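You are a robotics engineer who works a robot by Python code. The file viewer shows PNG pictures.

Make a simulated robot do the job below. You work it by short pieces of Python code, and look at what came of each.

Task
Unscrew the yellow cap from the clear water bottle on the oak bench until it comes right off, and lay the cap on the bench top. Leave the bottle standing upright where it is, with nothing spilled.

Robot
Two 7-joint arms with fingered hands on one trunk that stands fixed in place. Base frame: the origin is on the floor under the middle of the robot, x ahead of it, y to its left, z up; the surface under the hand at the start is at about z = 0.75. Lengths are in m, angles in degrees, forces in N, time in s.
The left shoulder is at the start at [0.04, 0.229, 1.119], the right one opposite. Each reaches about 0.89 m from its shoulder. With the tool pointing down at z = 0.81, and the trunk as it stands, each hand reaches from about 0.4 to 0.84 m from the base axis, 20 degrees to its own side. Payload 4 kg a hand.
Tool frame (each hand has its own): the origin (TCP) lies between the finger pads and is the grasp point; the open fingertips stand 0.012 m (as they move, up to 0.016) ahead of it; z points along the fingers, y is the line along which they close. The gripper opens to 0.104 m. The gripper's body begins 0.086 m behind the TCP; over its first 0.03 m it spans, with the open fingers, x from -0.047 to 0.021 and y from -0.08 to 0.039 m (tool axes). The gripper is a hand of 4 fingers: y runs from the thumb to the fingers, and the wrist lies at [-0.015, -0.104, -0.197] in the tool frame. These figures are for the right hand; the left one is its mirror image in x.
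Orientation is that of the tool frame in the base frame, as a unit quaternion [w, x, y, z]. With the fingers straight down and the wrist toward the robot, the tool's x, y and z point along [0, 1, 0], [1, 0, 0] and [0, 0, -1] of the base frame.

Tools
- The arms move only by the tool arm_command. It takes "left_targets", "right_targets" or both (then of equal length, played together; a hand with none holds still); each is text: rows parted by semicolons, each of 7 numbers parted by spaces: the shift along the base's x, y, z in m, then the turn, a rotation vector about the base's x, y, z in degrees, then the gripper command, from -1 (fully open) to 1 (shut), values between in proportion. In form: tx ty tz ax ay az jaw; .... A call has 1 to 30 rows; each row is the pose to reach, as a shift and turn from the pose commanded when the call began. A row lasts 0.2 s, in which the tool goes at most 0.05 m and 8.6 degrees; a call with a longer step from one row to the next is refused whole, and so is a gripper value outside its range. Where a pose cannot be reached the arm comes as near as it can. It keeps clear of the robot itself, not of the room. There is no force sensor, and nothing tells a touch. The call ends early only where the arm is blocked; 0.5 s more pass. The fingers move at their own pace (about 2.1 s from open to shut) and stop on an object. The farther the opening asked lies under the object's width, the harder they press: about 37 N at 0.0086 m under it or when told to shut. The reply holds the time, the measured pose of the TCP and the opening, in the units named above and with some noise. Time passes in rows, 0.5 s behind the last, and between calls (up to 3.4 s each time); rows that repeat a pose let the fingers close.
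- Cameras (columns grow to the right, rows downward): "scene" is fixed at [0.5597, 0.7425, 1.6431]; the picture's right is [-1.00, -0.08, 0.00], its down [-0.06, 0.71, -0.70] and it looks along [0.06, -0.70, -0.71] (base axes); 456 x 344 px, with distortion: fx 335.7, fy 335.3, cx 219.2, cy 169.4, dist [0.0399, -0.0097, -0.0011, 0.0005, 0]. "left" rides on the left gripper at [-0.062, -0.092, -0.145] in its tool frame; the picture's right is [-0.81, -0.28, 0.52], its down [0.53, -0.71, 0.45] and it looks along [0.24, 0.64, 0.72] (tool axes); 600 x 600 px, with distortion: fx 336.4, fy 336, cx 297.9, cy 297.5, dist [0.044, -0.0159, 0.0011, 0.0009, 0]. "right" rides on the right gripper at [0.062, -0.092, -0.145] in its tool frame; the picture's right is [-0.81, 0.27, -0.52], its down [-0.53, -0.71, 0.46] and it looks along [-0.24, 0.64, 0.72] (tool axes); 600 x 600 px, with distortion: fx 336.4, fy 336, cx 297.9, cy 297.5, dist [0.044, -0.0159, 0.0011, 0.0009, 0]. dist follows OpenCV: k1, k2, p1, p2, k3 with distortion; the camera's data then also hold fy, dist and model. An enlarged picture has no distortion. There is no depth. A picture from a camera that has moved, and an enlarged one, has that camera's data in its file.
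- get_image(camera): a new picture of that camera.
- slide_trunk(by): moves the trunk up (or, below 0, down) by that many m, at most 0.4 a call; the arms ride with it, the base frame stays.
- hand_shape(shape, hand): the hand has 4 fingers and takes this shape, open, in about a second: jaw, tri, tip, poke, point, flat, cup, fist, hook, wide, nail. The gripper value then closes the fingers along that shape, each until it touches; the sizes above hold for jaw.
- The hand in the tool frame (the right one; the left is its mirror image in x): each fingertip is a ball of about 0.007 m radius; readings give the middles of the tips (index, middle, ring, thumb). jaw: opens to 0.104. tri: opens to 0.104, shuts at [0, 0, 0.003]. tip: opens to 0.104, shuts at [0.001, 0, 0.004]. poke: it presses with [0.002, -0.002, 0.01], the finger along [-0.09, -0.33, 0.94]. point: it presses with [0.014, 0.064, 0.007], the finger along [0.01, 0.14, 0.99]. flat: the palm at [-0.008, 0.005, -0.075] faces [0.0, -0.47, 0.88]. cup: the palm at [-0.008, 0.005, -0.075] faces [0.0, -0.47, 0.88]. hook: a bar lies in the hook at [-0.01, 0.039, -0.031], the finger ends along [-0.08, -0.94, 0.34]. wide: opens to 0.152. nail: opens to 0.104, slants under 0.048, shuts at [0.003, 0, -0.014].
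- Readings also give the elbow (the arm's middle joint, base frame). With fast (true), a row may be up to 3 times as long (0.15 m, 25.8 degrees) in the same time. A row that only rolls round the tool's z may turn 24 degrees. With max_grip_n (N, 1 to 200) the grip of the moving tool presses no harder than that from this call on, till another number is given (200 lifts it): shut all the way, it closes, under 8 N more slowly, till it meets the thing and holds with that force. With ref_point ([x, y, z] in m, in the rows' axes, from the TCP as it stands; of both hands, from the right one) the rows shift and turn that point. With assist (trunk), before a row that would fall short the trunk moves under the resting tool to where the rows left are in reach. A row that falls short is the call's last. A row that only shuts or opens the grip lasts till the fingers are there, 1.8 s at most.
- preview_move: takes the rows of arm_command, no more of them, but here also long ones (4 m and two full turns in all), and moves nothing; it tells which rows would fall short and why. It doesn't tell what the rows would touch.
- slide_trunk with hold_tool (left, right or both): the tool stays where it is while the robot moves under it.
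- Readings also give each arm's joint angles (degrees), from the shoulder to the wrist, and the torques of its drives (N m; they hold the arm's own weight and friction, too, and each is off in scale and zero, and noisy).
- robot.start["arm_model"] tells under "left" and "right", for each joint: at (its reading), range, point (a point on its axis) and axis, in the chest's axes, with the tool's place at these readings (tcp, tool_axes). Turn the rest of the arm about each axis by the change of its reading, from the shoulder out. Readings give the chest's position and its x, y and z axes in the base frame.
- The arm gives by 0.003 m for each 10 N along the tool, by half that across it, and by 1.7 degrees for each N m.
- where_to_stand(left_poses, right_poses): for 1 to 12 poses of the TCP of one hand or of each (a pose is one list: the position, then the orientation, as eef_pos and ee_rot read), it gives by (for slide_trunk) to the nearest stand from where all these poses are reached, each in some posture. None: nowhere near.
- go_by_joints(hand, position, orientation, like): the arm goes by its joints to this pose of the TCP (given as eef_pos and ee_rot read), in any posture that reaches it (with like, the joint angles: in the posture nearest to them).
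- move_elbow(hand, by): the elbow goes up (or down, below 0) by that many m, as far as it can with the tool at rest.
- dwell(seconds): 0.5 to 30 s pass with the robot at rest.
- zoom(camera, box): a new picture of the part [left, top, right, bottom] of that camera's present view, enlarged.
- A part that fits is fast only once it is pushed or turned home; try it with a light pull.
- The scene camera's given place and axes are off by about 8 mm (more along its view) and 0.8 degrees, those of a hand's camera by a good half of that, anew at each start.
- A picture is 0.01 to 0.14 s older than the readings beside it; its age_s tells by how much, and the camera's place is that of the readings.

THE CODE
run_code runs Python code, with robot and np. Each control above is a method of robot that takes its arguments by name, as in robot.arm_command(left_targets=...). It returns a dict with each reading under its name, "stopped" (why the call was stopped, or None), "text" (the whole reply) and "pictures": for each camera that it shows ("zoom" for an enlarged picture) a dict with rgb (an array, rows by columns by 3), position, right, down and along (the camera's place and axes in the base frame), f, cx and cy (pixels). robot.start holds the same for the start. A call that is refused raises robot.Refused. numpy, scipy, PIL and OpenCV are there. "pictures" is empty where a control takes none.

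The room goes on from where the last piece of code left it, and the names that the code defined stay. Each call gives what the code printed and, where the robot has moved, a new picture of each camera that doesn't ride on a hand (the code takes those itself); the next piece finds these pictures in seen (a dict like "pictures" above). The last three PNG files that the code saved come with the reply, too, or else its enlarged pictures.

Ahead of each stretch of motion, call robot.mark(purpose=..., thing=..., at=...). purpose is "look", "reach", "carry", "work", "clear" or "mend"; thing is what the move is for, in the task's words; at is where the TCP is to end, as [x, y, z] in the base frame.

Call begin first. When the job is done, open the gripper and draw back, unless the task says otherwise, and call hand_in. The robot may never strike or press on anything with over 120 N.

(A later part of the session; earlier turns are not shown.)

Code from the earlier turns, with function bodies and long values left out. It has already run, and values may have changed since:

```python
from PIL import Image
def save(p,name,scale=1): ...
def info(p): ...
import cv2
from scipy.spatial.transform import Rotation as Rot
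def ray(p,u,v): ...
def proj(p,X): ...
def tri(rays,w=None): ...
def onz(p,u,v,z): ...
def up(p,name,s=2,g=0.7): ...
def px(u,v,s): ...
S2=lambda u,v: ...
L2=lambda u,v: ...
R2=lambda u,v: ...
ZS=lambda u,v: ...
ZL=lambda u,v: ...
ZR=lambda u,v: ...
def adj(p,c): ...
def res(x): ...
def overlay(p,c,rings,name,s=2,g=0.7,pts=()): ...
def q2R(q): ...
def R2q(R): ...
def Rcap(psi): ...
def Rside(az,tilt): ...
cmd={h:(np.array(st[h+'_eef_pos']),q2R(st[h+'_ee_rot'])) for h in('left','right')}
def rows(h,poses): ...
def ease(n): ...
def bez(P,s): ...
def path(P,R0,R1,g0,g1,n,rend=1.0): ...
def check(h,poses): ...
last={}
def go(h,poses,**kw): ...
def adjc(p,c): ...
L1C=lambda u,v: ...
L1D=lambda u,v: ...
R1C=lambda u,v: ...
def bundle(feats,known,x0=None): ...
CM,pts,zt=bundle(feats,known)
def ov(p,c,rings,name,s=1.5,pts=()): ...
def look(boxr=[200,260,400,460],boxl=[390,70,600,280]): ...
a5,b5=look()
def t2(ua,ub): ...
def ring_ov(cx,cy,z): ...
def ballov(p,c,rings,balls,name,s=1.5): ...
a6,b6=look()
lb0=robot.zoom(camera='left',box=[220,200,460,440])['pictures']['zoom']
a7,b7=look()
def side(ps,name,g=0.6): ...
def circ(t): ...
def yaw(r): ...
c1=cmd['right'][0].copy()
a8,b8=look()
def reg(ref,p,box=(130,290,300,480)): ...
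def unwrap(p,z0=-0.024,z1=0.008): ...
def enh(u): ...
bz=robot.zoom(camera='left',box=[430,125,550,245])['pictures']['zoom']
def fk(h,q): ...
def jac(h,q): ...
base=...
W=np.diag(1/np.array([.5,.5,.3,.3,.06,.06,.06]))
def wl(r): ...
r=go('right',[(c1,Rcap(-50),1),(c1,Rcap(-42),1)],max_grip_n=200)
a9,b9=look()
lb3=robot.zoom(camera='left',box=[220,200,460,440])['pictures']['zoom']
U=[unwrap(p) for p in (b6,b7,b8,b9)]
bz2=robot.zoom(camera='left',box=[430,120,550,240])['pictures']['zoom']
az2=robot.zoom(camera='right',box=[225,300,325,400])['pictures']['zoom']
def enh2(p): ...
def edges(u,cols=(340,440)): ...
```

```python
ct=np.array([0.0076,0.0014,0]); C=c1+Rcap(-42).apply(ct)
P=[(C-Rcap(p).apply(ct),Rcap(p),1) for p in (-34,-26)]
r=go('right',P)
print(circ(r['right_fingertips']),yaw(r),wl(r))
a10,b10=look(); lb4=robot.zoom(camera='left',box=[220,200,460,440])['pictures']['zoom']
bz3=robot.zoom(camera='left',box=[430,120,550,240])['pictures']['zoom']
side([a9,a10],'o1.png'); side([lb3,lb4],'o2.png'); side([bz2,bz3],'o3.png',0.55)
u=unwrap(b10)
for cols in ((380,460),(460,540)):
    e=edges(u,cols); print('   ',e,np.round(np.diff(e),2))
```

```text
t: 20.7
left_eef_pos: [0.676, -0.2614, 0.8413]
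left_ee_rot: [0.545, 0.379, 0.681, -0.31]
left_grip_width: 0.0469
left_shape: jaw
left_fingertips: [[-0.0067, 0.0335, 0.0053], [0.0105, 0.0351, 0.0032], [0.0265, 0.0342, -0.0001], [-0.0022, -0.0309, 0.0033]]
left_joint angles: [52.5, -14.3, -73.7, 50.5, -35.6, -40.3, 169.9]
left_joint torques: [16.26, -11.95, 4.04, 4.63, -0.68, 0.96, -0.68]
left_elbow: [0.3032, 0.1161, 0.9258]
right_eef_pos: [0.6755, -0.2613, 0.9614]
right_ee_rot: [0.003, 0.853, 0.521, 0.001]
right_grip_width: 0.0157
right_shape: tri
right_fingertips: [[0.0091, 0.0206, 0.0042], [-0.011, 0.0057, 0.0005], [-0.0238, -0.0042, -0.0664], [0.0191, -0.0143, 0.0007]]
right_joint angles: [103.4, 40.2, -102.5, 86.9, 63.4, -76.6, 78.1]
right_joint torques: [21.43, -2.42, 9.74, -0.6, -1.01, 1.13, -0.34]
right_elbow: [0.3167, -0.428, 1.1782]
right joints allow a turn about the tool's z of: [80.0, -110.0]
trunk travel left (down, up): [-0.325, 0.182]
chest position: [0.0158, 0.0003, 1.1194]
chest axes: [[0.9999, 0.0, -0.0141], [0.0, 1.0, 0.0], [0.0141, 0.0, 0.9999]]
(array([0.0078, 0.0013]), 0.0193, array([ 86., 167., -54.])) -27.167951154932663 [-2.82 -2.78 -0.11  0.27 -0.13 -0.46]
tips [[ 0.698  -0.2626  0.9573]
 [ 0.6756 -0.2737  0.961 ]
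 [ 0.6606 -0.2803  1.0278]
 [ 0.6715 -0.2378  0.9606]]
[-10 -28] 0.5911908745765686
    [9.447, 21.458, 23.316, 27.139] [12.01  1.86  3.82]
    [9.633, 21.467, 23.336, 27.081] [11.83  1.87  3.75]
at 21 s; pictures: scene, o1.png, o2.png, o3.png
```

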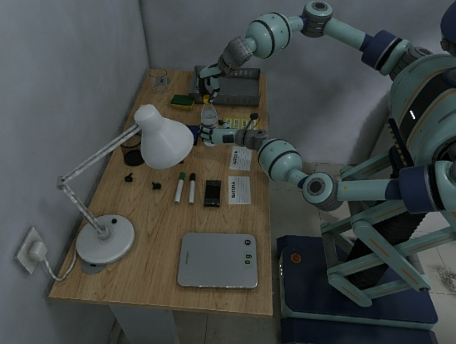

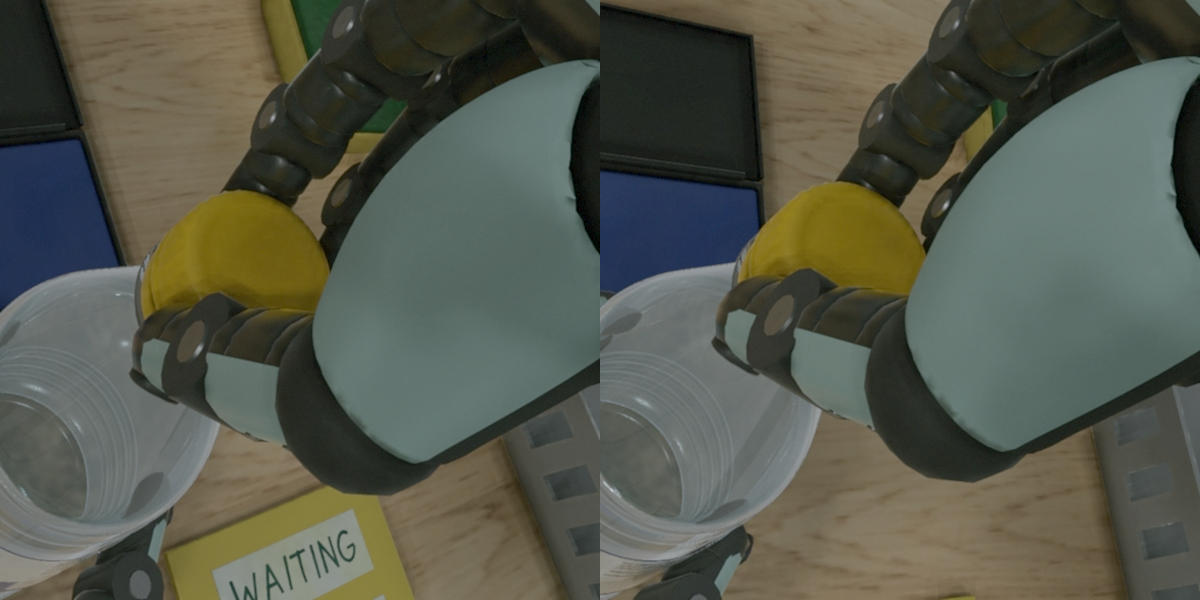

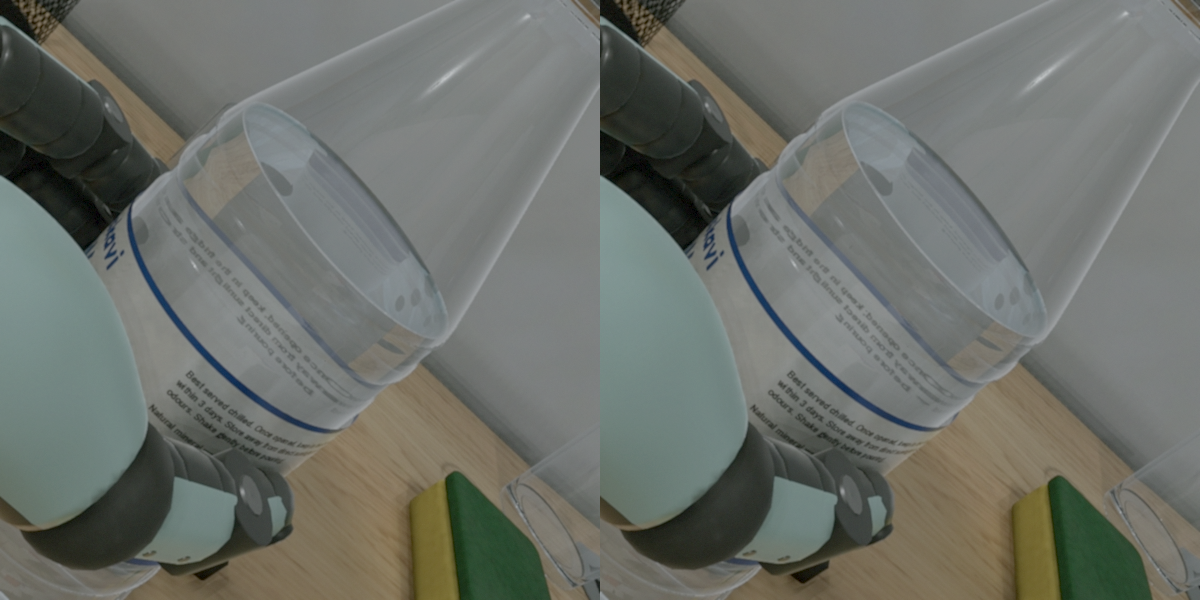

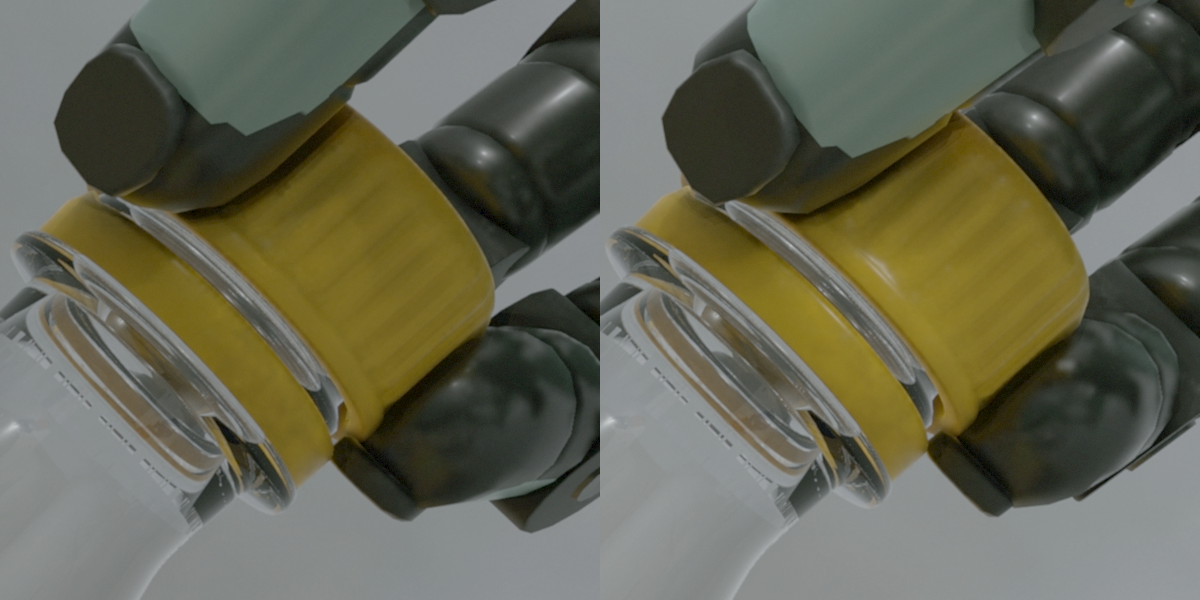

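```python
capC=np.array([0.6755,-0.2593,0.960])
def RsideR(az,tilt):
    a,t=np.radians([az,tilt]); z=np.array([np.cos(a)*np.cos(t),np.sin(a)*np.cos(t),-np.sin(t)]); y=np.array([np.sin(a),-np.cos(a),0]); x=np.cross(y,z)
    return Rot.from_matrix(np.c_[x,y,z])
print(RsideR(50,8).as_matrix().round(2))
p0,R0=cmd['right']
for az0,t in((50,8),(40,8)):
    R1=RsideR(az0,t)
    P=[(p0+[0,0,0.04],R0,-0.3),(capC-0.045*R1.as_matrix()[:,2],R1,-0.3)]+[(capC,RsideR(a,t),1) for a in range(az0,150,10)]
    pv=robot.preview_move(right_targets=rows('right',P)); print(az0,pv['text'])
```

```text
[[ 0.09  0.77  0.64]
 [ 0.11 -0.64  0.76]
 [ 0.99  0.   -0.14]]
50 right hand would fall short: row 10, 11, 12 (row 10: the arm is stretched; short by 0.001 m and 11.0 degrees; no clear posture reaches the last pose from here; with assist the robot looks for a place from which the rows are in reach)
right fingertips at the last pose, as now bent (base frame): [[0.682, -0.239, 0.968], [0.677, -0.255, 0.95], [0.723, -0.306, 0.945], [0.66, -0.268, 0.979]]
40 right hand would fall short: row 11, 12, 13 (row 11: the arm is stretched; short by 0.003 m and 10.0 degrees; no clear posture reaches the last pose from here; with assist the robot looks for a place from which the rows are in reach)
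right fingertips at the last pose, as now bent (base frame): [[0.682, -0.239, 0.968], [0.677, -0.255, 0.95], [0.723, -0.306, 0.945], [0.66, -0.268, 0.979]]
at 21 s; pictures: scene
```

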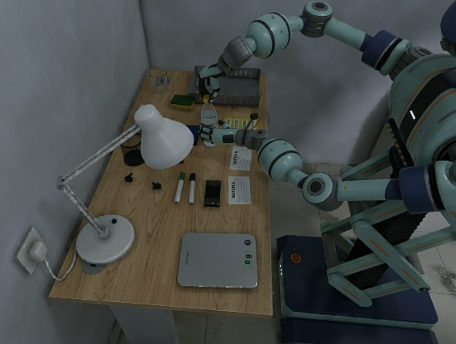

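```python
p0,R0=cmd['right']
g3=1-2*0.068/0.104
robot.mark(purpose='clear',thing='yellow cap',at=list(map(float,p0+[0,0,0.03])))
r=go('right',[(p0,R0,g3)])
print(wl(r))
a11,b11=look(); lb5=robot.zoom(camera='left',box=[220,200,460,440])['pictures']['zoom']
side([a11,b11],'o1.png'); side([lb0,lb5],'o2.png')
u=unwrap(b11)
for cols in ((300,380),(380,460),(460,540)):
    e=edges(u,cols); print('   ',e,np.round(np.diff(e),2))
```

```text
t: 22.7
left_eef_pos: [0.6731, -0.2634, 0.8427]
left_ee_rot: [0.543, 0.387, 0.675, -0.316]
left_grip_width: 0.0466
left_shape: jaw
left_fingertips: [[-0.0068, 0.0334, 0.0036], [0.0105, 0.0351, 0.0032], [0.0275, 0.0348, 0.0001], [0.0025, -0.0318, 0.0028]]
left_joint angles: [52.5, -13.8, -74.0, 51.0, -35.6, -39.1, 169.8]
left_joint torques: [17.7, -7.74, 5.26, 2.35, -0.68, -0.44, -0.42]
left_elbow: [0.3062, 0.1186, 0.9246]
right_eef_pos: [0.6765, -0.2617, 0.9626]
right_ee_rot: [0.002, 0.849, 0.529, -0.001]
right_grip_width: 0.0682
right_shape: tri
right_fingertips: [[0.0073, 0.042, 0.0036], [-0.0084, 0.0408, 0.0025], [-0.0248, -0.0075, -0.0547], [-0.0001, -0.0423, 0.0037]]
right_joint angles: [103.5, 40.4, -102.4, 86.9, 63.7, -76.1, 76.9]
right_joint torques: [19.73, -0.92, 7.61, -1.59, -0.6, 0.16, 0.03]
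right_elbow: [0.316, -0.4288, 1.1783]
right joints allow a turn about the tool's z of: [80.0, -110.0]
trunk travel left (down, up): [-0.325, 0.182]
chest position: [0.0152, 0.0002, 1.1194]
chest axes: [[0.9999, 0.0, -0.0135], [0.0, 1.0, 0.0001], [0.0135, -0.0001, 0.9999]]
[ 1.28  0.45 -0.82 -0.02 -0.39 -0.12]
tips [[ 0.7174 -0.2737  0.9591]
 [ 0.7094 -0.2872  0.9602]
 [ 0.6588 -0.2804  1.0174]
 [ 0.6385 -0.2432  0.9588]]
[6 7] 0.8034021258354187
    [18.752, 21.622, 23.384, 27.477, 29.319, 29.714] [2.87 1.76 4.09 1.84 0.39]
    [15.775, 21.636, 23.453, 27.539, 29.495, 29.728] [5.86 1.82 4.09 1.96 0.23]
    [8.929, 21.651, 23.61, 27.553] [12.72  1.96  3.94]
at 23 s; pictures: scene, o1.png, o2.png
```

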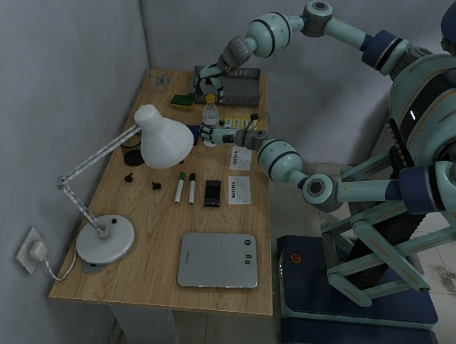

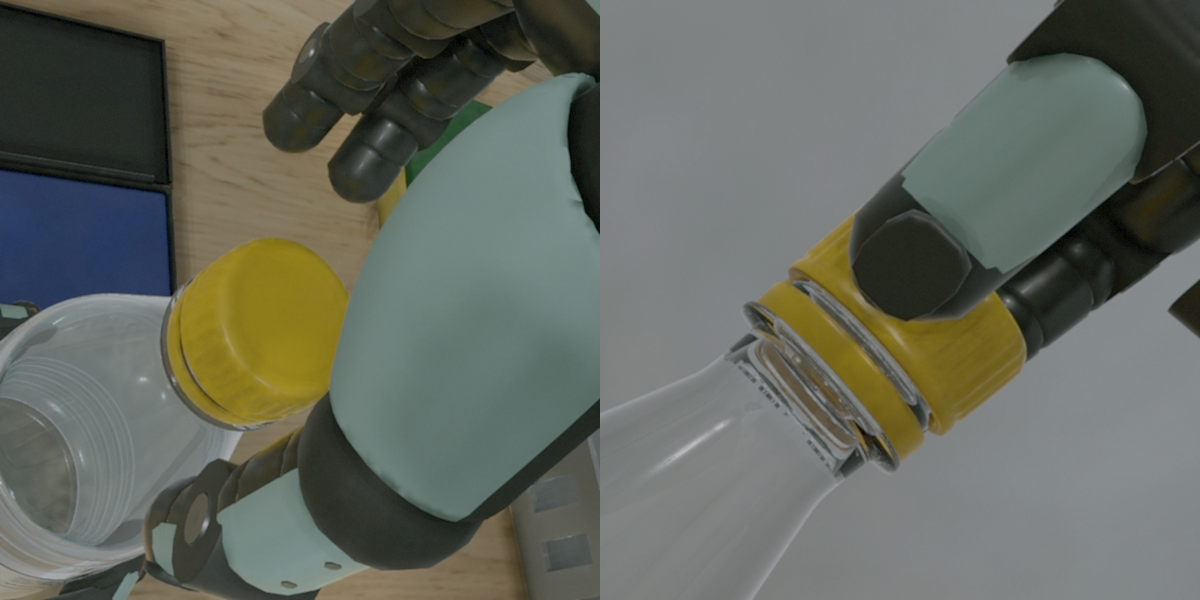

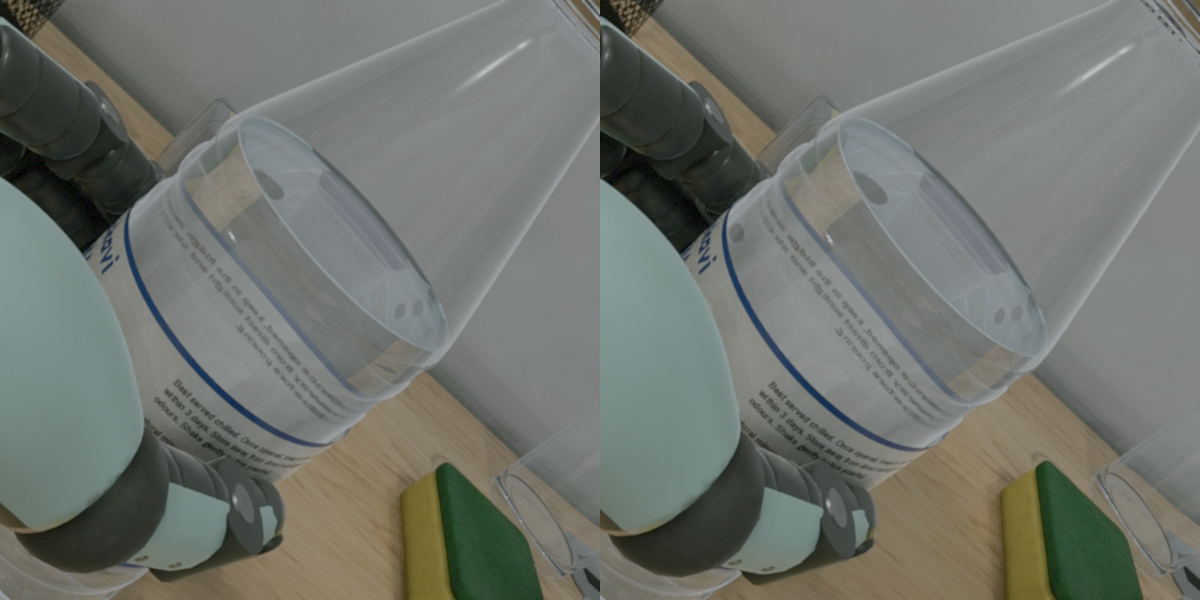

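```python
Jr=jac('right',[103.5,40.4,-102.4,86.9,63.7,-76.1,76.9])
print('wrench before release',np.round(np.linalg.lstsq(W@Jr.T,W@(np.array([21.43,-2.42,9.74,-0.6,-1.01,1.13,-0.34])-np.array([19.73,-0.92,7.61,-1.59,-0.6,0.16,0.03])),rcond=None)[0],2))
p0,R0=cmd['right']; AZ0=46; R1=RsideR(AZ0,8); z1_=R1.as_matrix()[:,2]
preS=capC-0.042*z1_
robot.mark(purpose='reach',thing='yellow cap',at=list(map(float,capC)))
rv=(R1*R0.inv()).as_rotvec(); n=14; P=[]
for i,s in enumerate(ease(n)):
    R=Rot.from_rotvec(rv*s)*R0
    d=0.042*min(1,(i+1)/4.)
    P.append((p0+(capC-p0)*s-d*R.as_matrix()[:,2],R,g3))
print(check('right',P)); pv=robot.preview_move(right_targets=rows('right',P)); print(pv['text'])
if 'every row is in reach' in pv['text'] and check('right',P)[1]<8.6:
    r=go('right',P)
    r=robot.hand_shape(shape='tip',hand='right'); last['r']=r; print(r['right_fingertips'],r['right_grip_width'],r['right_eef_pos'],r['right_ee_rot'])
    a12=robot.get_image(camera='right')['pictures']['right']; b12=robot.get_image(camera='left')['pictures']['left']
    tips=np.array(r['right_eef_pos'])+q2R(r['right_ee_rot']).apply(r['right_fingertips'])
    ballov(a12,'r',ring_ov(0.6755,-0.2593,0.9665),tips,'o1.png'); ballov(b12,'l',ring_ov(0.6755,-0.2593,0.9665),tips,'o2.png')
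```

```text
wrench before release [-0.53  1.61  2.94 -0.04 -0.48  0.68]
(np.float64(0.011), np.float64(9.15))
every row is in reach
right fingertips at the last pose, as now bent (base frame): [[0.677, -0.314, 0.973], [0.674, -0.316, 0.956], [0.598, -0.326, 0.949], [0.615, -0.258, 0.965]]
at 23 s; pictures: scene
```

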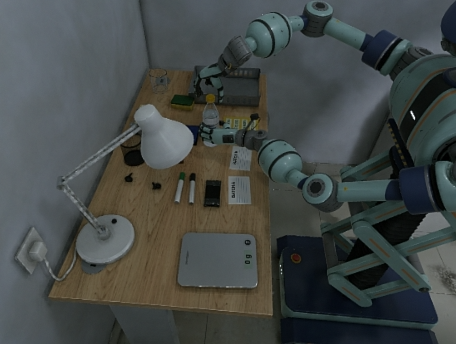

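```python
n=16; P=[]
for i,s in enumerate(ease(n)):
    R=Rot.from_rotvec(rv*s)*R0
    d=0.042*min(1,(i+1)/5.)
    P.append((p0+(capC-p0)*s-d*R.as_matrix()[:,2],R,g3))
print(check('right',P))
r=go('right',P)
r=robot.hand_shape(shape='tip',hand='right'); last['r']=r; print(r['right_fingertips'],r['right_grip_width'],r['right_eef_pos'],r['right_ee_rot'],cmd['right'][0])
a12=robot.get_image(camera='right')['pictures']['right']; b12=robot.get_image(camera='left')['pictures']['left']
tips=np.array(r['right_eef_pos'])+q2R(r['right_ee_rot']).apply(r['right_fingertips'])
ballov(a12,'r',ring_ov(0.6755,-0.2593,0.9665),tips,'o1.png'); ballov(b12,'l',ring_ov(0.6755,-0.2593,0.9665),tips,'o2.png')
```

```text
(np.float64(0.0091), np.float64(8.03))
t: 26.7
left_eef_pos: [0.6735, -0.263, 0.8424]
left_ee_rot: [0.545, 0.39, 0.674, -0.312]
left_grip_width: 0.0468
left_shape: jaw
left_fingertips: [[-0.006, 0.0327, 0.0046], [0.0105, 0.0351, 0.0032], [0.0275, 0.0348, 0.0001], [-0.0006, -0.0318, 0.0037]]
left_joint angles: [52.5, -13.8, -74.1, 50.9, -36.2, -39.1, 170.1]
left_joint torques: [17.95, -9.44, 5.49, 4.01, -0.52, -0.02, -0.09]
left_elbow: [0.3062, 0.1186, 0.9246]
right_eef_pos: [0.6439, -0.2886, 0.9664]
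right_ee_rot: [-0.257, 0.697, 0.293, 0.602]
right_grip_width: 0.068
right_shape: tri
right_fingertips: [[0.0081, 0.0411, 0.0045], [-0.0084, 0.0408, 0.0025], [-0.0248, -0.0075, -0.0547], [-0.0001, -0.0423, 0.0037]]
right_joint angles: [45.1, 67.9, -59.0, 111.8, -15.1, -31.4, 174.7]
right_joint torques: [11.97, 8.82, 7.87, 2.08, -0.74, 0.13, -0.03]
right_elbow: [0.1619, -0.5384, 1.0232]
right joints allow a turn about the tool's z of: [170.0, -30.0]
trunk travel left (down, up): [-0.325, 0.182]
chest position: [0.0153, 0.0003, 1.119]
chest axes: [[0.9999, 0.0, -0.0137], [0.0, 1.0, 0.0], [0.0137, 0.0, 0.9999]]
[[-0.0003, 0.0586, 0.0022], [-0.0086, -0.0028, -0.0428], [-0.0248, -0.0075, -0.0547], [0.0001, -0.0588, 0.0017]] 0.0994 [0.644, -0.2888, 0.9659] [-0.257, 0.697, 0.293, 0.602] [ 0.64660828 -0.28921825  0.96584527]
at 28 s; pictures: scene, o1.png, o2.png
```

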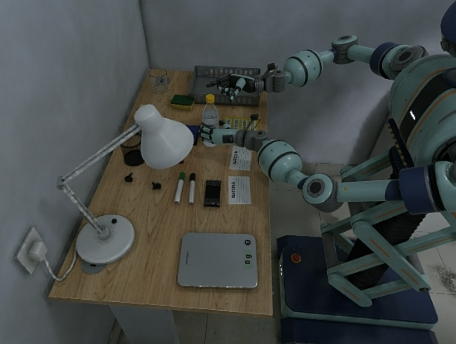

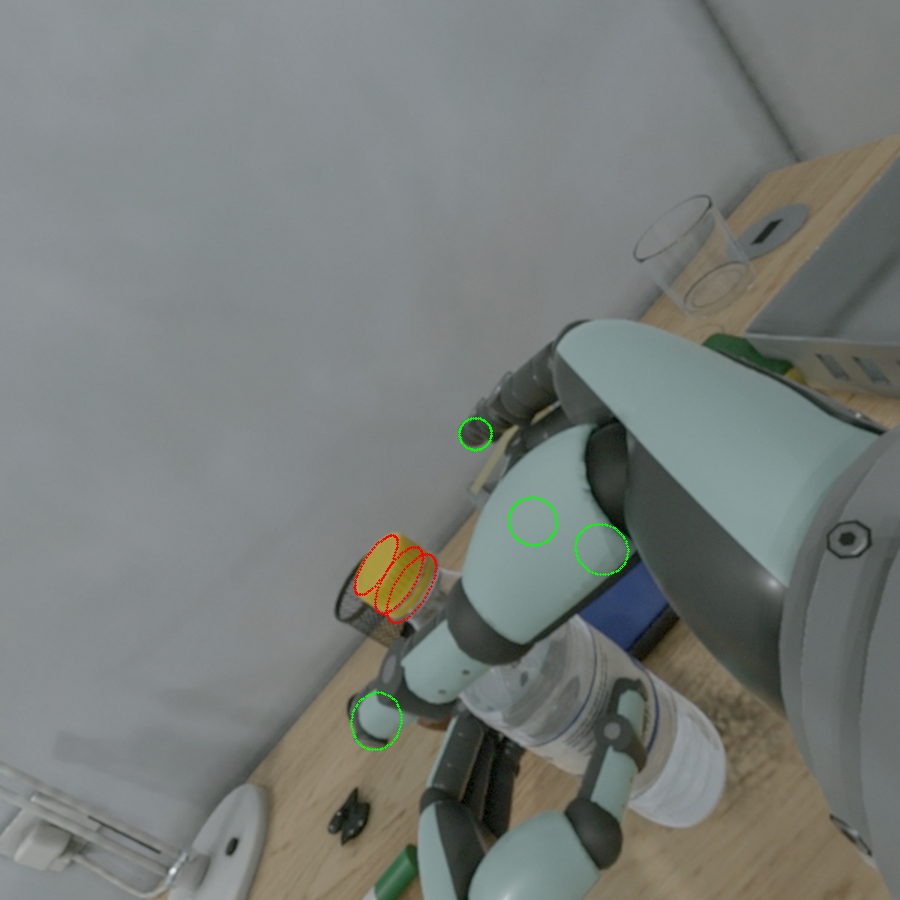

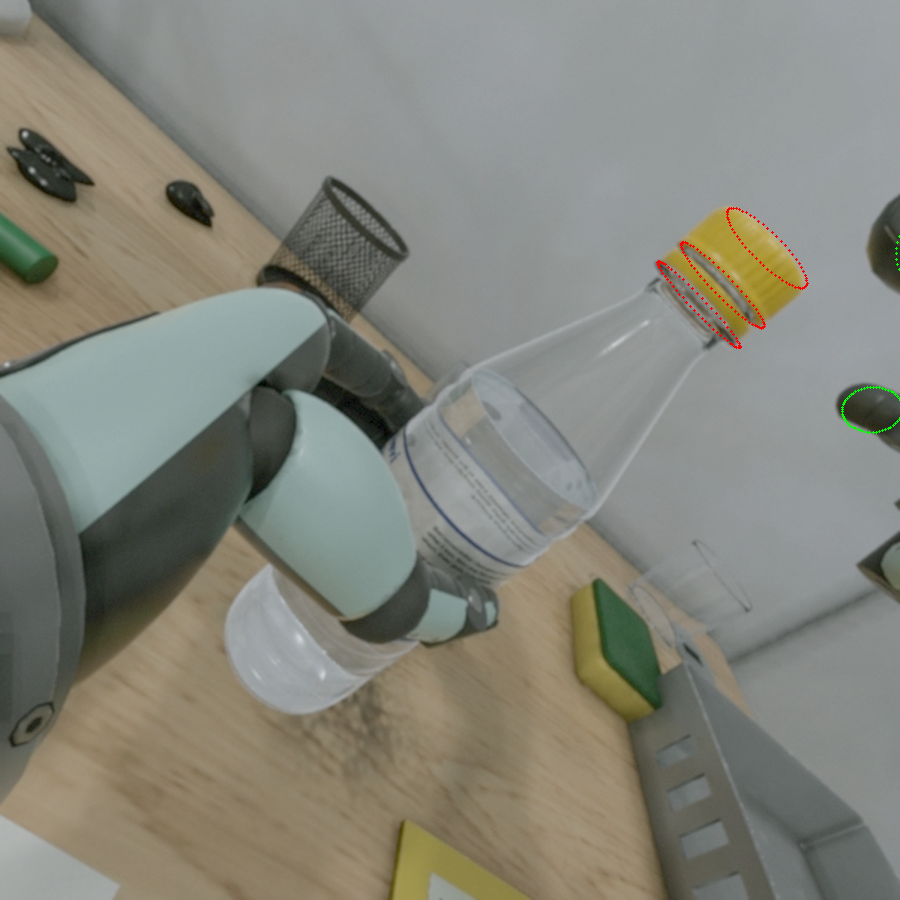

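```python
offR=np.array([0.0026,-0.0004,-0.0003])
gS=np.array([0.6755,-0.2593,0.9605])-0.002*z1_+offR
g4=1-2*0.05/0.1
P=path([cmd['right'][0],gS],R1,R1,-1,g4,5)
r=go('right',P)
a13=robot.zoom(camera='right',box=[200,280,400,480])['pictures']['zoom']; b13=robot.zoom(camera='left',box=[390,70,600,280])['pictures']['zoom']
tips=np.array(r['right_eef_pos'])+q2R(r['right_ee_rot']).apply(r['right_fingertips']); print(tips)
ballov(a13,'r',ring_ov(0.6755,-0.2593,0.9665),tips,'o1.png'); ballov(b13,'l',ring_ov(0.6755,-0.2593,0.9665),tips,'o2.png')
```

```text
t: 29.1
left_eef_pos: [0.6735, -0.263, 0.8424]
left_ee_rot: [0.546, 0.39, 0.673, -0.312]
left_grip_width: 0.0468
left_shape: jaw
left_fingertips: [[-0.006, 0.0327, 0.0046], [0.0105, 0.0351, 0.0032], [0.0275, 0.0348, 0.0001], [-0.0006, -0.0318, 0.0037]]
left_joint angles: [52.5, -13.8, -74.1, 50.9, -36.2, -39.2, 170.1]
left_joint torques: [18.06, -10.5, 5.81, 3.84, -0.46, -0.03, -0.11]
left_elbow: [0.3062, 0.1186, 0.9246]
right_eef_pos: [0.6742, -0.2607, 0.959]
right_ee_rot: [-0.258, 0.697, 0.294, 0.601]
right_grip_width: 0.0529
right_shape: tip
right_fingertips: [[0.0006, 0.0319, 0.0043], [-0.0095, -0.0042, -0.0468], [-0.0248, -0.0075, -0.0547], [-0.0003, -0.0351, 0.0033]]
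right_joint angles: [40.5, 57.9, -49.8, 106.7, -8.2, -31.6, 160.2]
right_joint torques: [14.07, 8.69, 7.56, 3.44, -0.65, 0.22, 0.06]
right_elbow: [0.1892, -0.51, 0.9769]
right joints allow a turn about the tool's z of: [170.0, -360.0]
trunk travel left (down, up): [-0.325, 0.182]
chest position: [0.0154, 0.0003, 1.1189]
chest axes: [[0.9999, 0.0, -0.0138], [0.0, 1.0, 0.0], [0.0138, 0.0, 0.9999]]
[[ 0.70017924 -0.27971282  0.95877262]
 [ 0.63807256 -0.29210246  0.95638777]
 [ 0.62867424 -0.29697091  0.94241065]
 [ 0.65116259 -0.2340174   0.95844624]]
at 29 s; pictures: scene, o1.png, o2.png
```

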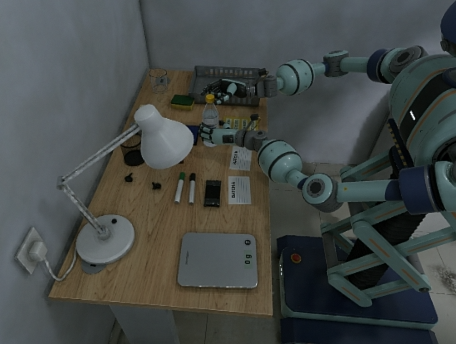

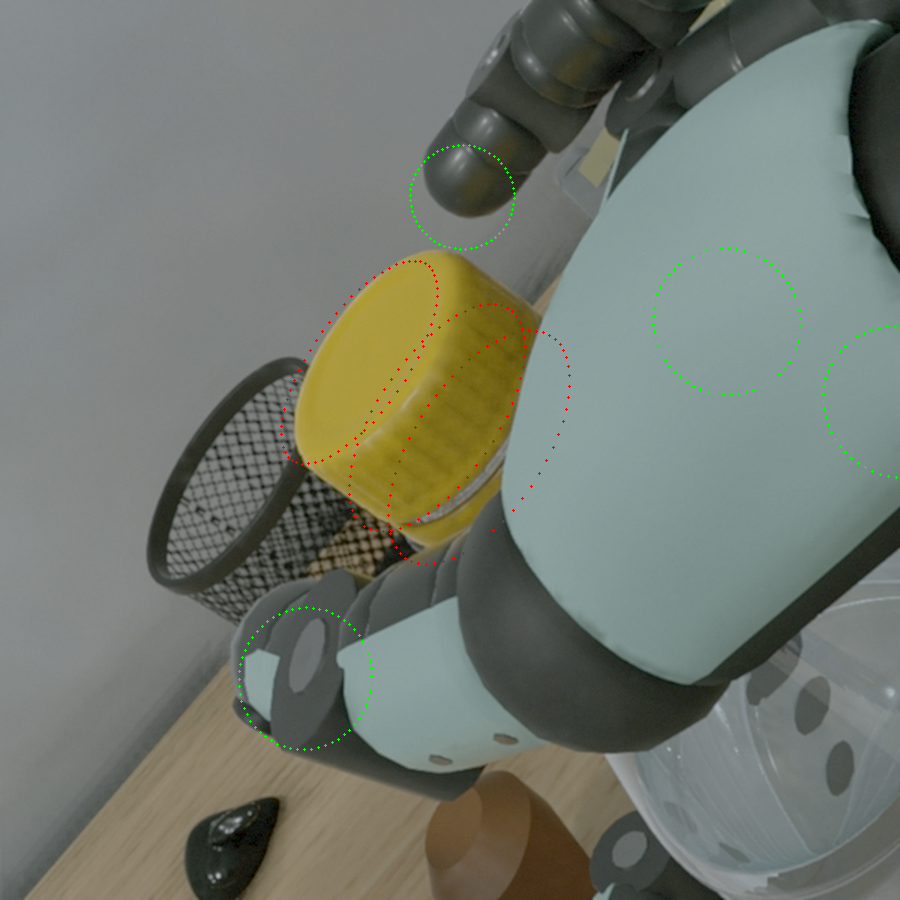

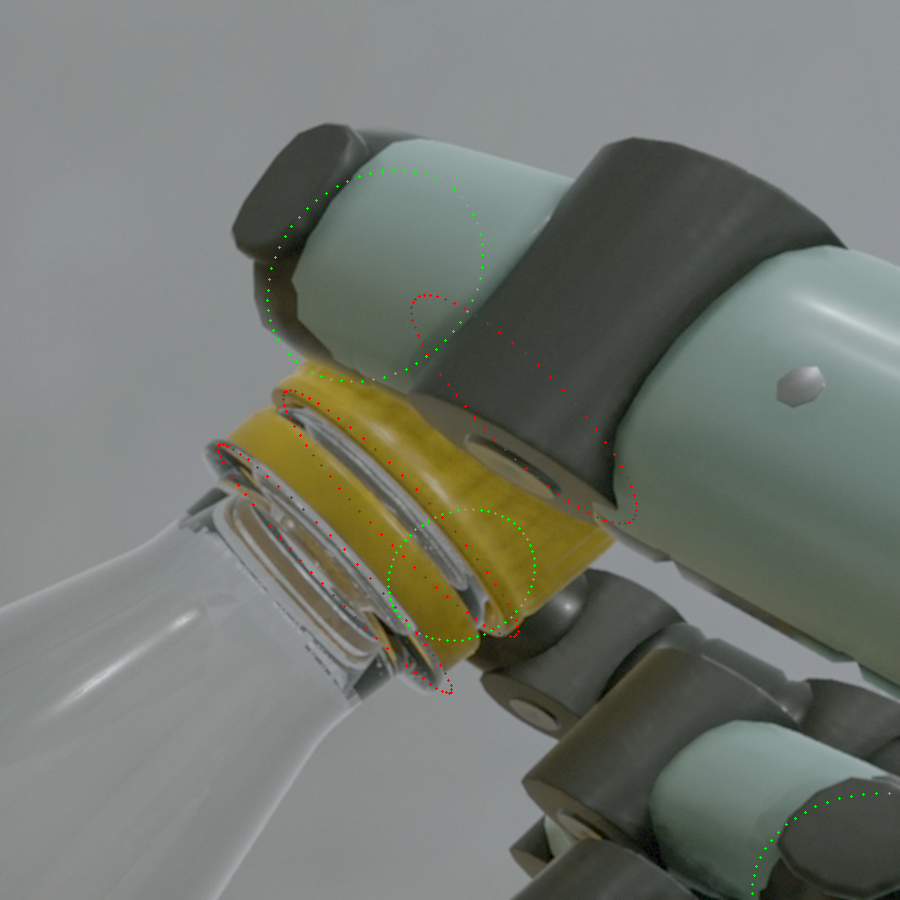

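```python
robot.mark(purpose='work',thing='yellow cap',at=[0.676,-0.261,0.96])
CS=gS+0.002*z1_
def sidepose(az,dz=0):
    R=RsideR(az,8); return (CS-0.002*R.as_matrix()[:,2]+[0,0,dz],R,1)
def brief(r):
    print('R',r['right_eef_pos'],r['right_grip_width'],np.array(r['right_fingertips'])[[0,3]].tolist(),'az',np.degrees(np.arctan2(*q2R(r['right_ee_rot']).as_matrix()[[1,0],2])).round(1),r['right_joint torques'])
    print('L',r['left_eef_pos'],r['left_ee_rot'],r['left_joint torques'],wl(r))
r=go('right',[(gS,R1,1)]); brief(r)
a14=robot.zoom(camera='right',box=[200,280,400,480])['pictures']['zoom']; b14=robot.zoom(camera='left',box=[390,70,600,280])['pictures']['zoom']
tf=np.array(r['right_fingertips'])
if 0.015<r['right_grip_width']<0.034 and abs(tf[0,0])<0.005 and abs(tf[3,0])<0.005:
    r=go('right',[sidepose(a) for a in (50,56,62)]); brief(r)
a15=robot.zoom(camera='right',box=[200,280,400,480])['pictures']['zoom']; b15=robot.zoom(camera='left',box=[390,70,600,280])['pictures']['zoom']
lb6=robot.zoom(camera='left',box=[220,200,460,440])['pictures']['zoom']
side([a14,a15],'o1.png'); side([b14,b15],'o2.png'); side([lb5,lb6],'o3.png')
```

```text
t: 31.0
left_eef_pos: [0.6733, -0.2646, 0.8431]
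left_ee_rot: [0.546, 0.391, 0.673, -0.31]
left_grip_width: 0.0465
left_shape: jaw
left_fingertips: [[-0.006, 0.0327, 0.0046], [0.0105, 0.0351, 0.0032], [0.0275, 0.0348, 0.0001], [-0.0006, -0.0318, 0.0037]]
left_joint angles: [52.6, -14.1, -74.2, 50.6, -36.5, -39.2, 170.2]
left_joint torques: [18.35, -7.76, 6.17, 3.32, -0.33, -0.63, -0.01]
left_elbow: [0.3059, 0.1158, 0.9245]
right_eef_pos: [0.6748, -0.26, 0.9605]
right_ee_rot: [-0.257, 0.696, 0.295, 0.602]
right_grip_width: 0.0236
right_shape: tip
right_fingertips: [[-0.0005, 0.0184, 0.003], [-0.0089, -0.0038, -0.0531], [-0.0251, -0.0067, -0.0611], [0.0013, -0.0175, 0.0019]]
right_joint angles: [40.6, 57.8, -49.8, 106.7, -8.4, -31.7, 160.3]
right_joint torques: [14.08, 9.94, 7.83, 2.51, -0.66, -0.13, 0.04]
right_elbow: [0.1861, -0.507, 0.9783]
right joints allow a turn about the tool's z of: [170.0, -360.0]
trunk travel left (down, up): [-0.325, 0.182]
chest position: [0.0154, 0.0002, 1.1189]
chest axes: [[0.9999, 0.0, -0.0138], [0.0, 1.0, 0.0001], [0.0138, -0.0001, 0.9999]]
R [0.6748, -0.26, 0.9605] 0.0236 [[-0.0005, 0.0184, 0.003], [0.0013, -0.0175, 0.0019]] az 46.1 [14.08, 9.94, 7.83, 2.51, -0.66, -0.13, 0.04]
L [0.6733, -0.2646, 0.8431] [0.546, 0.391, 0.673, -0.31] [18.35, -7.76, 6.17, 3.32, -0.33, -0.63, -0.01] [-3.08  5.13  3.58  0.07  0.54 -0.25]
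t: 32.1
left_eef_pos: [0.6725, -0.2672, 0.8437]
left_ee_rot: [0.547, 0.392, 0.672, -0.309]
left_grip_width: 0.0461
left_shape: jaw
left_fingertips: [[-0.006, 0.0327, 0.0046], [0.011, 0.0342, 0.0035], [0.0275, 0.0348, 0.0001], [-0.0006, -0.0318, 0.0037]]
left_joint angles: [52.5, -14.4, -74.3, 50.2, -36.8, -39.2, 170.3]
left_joint torques: [18.48, -5.9, 6.51, 1.92, -0.1, -0.99, 0.2]
left_elbow: [0.3031, 0.1146, 0.9301]
right_eef_pos: [0.6739, -0.2587, 0.9613]
right_ee_rot: [-0.339, 0.648, 0.387, 0.562]
right_grip_width: 0.0235
right_shape: tip
right_fingertips: [[-0.0002, 0.0164, 0.0012], [-0.0089, -0.002, -0.0596], [-0.0255, -0.0038, -0.0654], [0.0006, -0.0118, -0.0002]]
right_joint angles: [48.1, 61.4, -57.3, 97.0, 7.8, -6.6, 148.4]
right_joint torques: [14.37, 11.57, 7.91, 0.84, -0.07, -0.09, -0.03]
right_elbow: [0.1901, -0.5196, 1.0055]
right joints allow a turn about the tool's z of: [30.0, -100.0]
trunk travel left (down, up): [-0.325, 0.182]
chest position: [0.0146, 0.0001, 1.1192]
chest axes: [[0.9999, 0.0, -0.0136], [0.0, 1.0, 0.0002], [0.0136, -0.0002, 0.9999]]
R [0.6739, -0.2587, 0.9613] 0.0235 [[-0.0002, 0.0164, 0.0012], [0.0006, -0.0118, -0.0002]] az 61.9 [14.37, 11.57, 7.91, 0.84, -0.07, -0.09, -0.03]
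L [0.6725, -0.2672, 0.8437] [0.547, 0.392, 0.672, -0.309] [18.48, -5.9, 6.51, 1.92, -0.1, -0.99, 0.2] [ 1.01  4.74  1.37 -0.29  0.37 -0.28]
at 32 s; pictures: scene, o1.png, o2.png, o3.png
```

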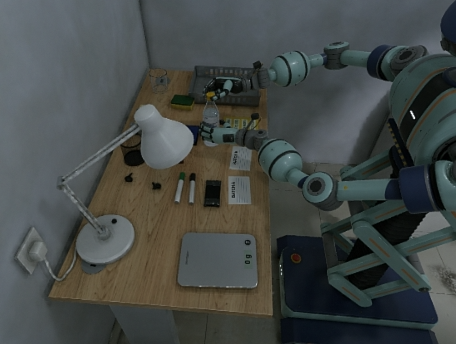

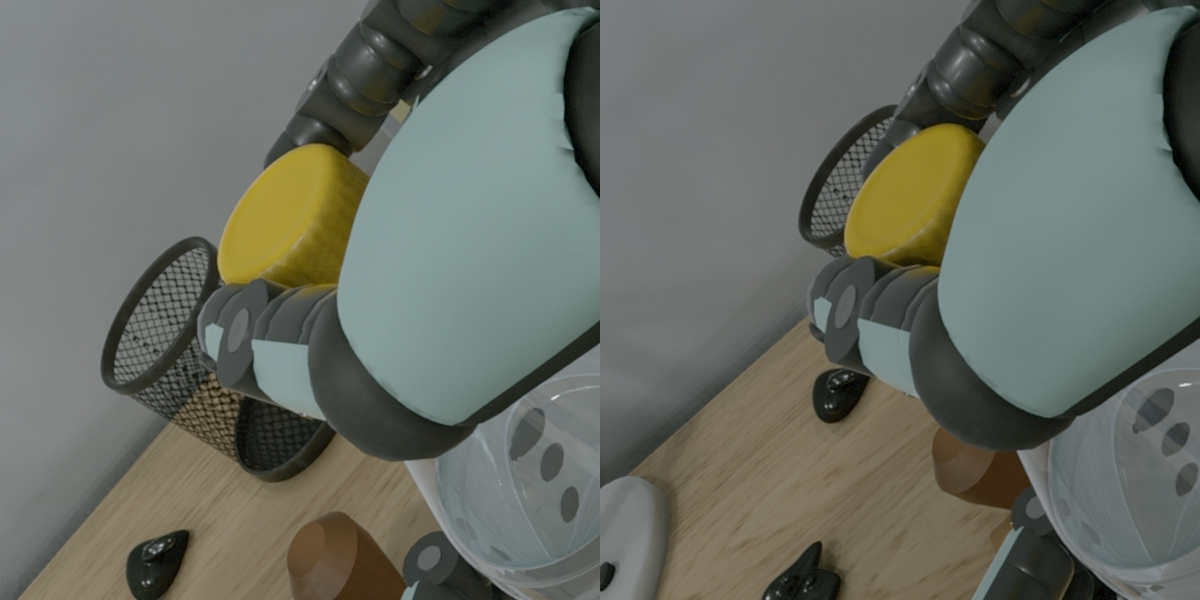

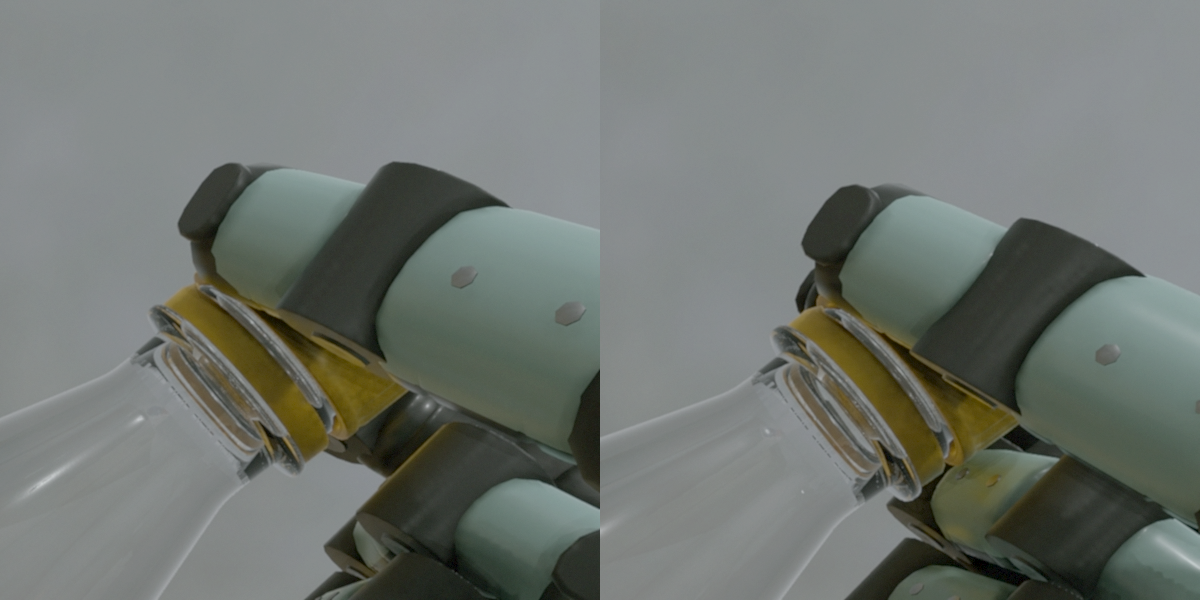

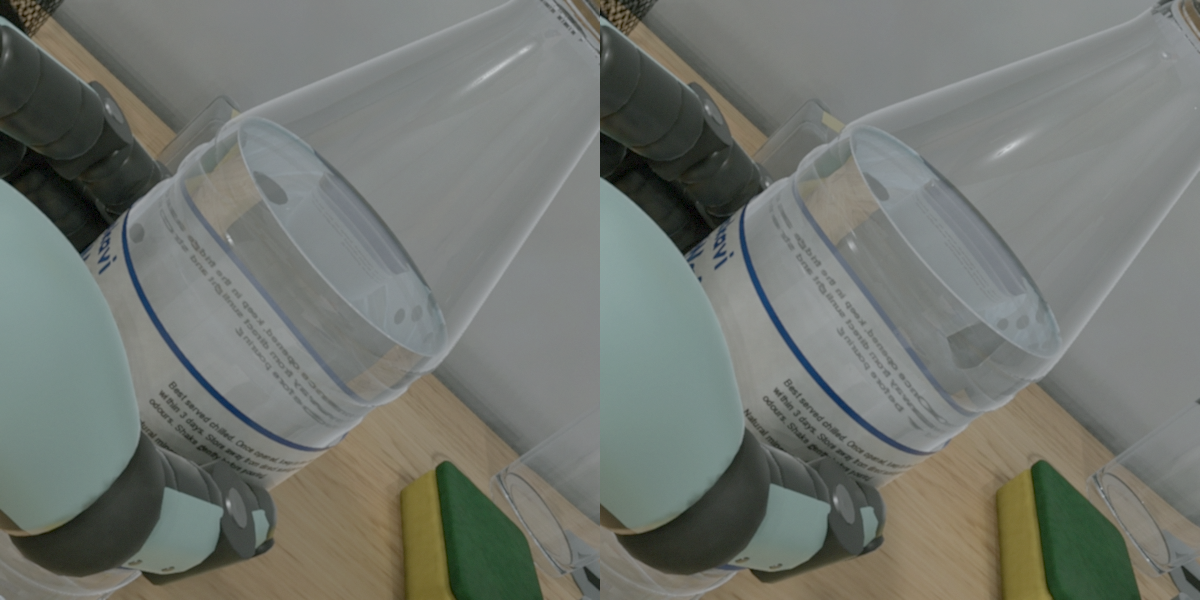

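```python
def capfit(p,c,X0,show=None):
    # fit the cap's xy so that the model silhouette's visible top-left part matches: use top-face centre given by hand
    pass
def toolof(p):
    # tool pose from the picture's camera pose
    Mc=np.c_[[-0.81,0.27,-0.52],[-0.53,-0.71,0.46],[-0.24,0.64,0.72]]
    return Mc
for p,uv in ((a14,(272,214)),(a15,(297,191))):
    print(onz(adjc(p,CM['r']),*uv,0.9655))
for p in (b5,b13,b14,b15):
    sh,v=reg(b5,p,(130,310,270,480)); print(sh,v,onz(adjc(p,CM['l']),*(np.array([215,385])+sh),0.9) if 0 else '')
az3=robot.zoom(camera='right',box=[250,290,350,390])['pictures']['zoom']; up(az3,'o1.png',1.5,0.6)
sz=robot.zoom(camera='scene',box=[180,80,260,155])['pictures']['zoom']; ov(sz,'s',[(0.6755,-0.2593,0.9665,0.0145),(0.6755,-0.2593,0.757,0.032)],'o2.png',2)
l15=robot.get_image(camera='left')['pictures']['left']; ov(l15,'l',ring_ov(0.6755,-0.2593,0.9665)+[(0.6755,-0.2593,0.757,0.032)],'o3.png')
```

```text
[ 0.67575038 -0.26490393  0.9655    ]
[ 0.67940727 -0.26895854  0.9655    ]
[0 0] 1.0 
[ 0 -3] 0.8969847559928894 
[11 10] 0.7615190148353577 
[31 29] 0.6469778418540955
at 32 s; pictures: o1.png, o2.png, o3.png
```

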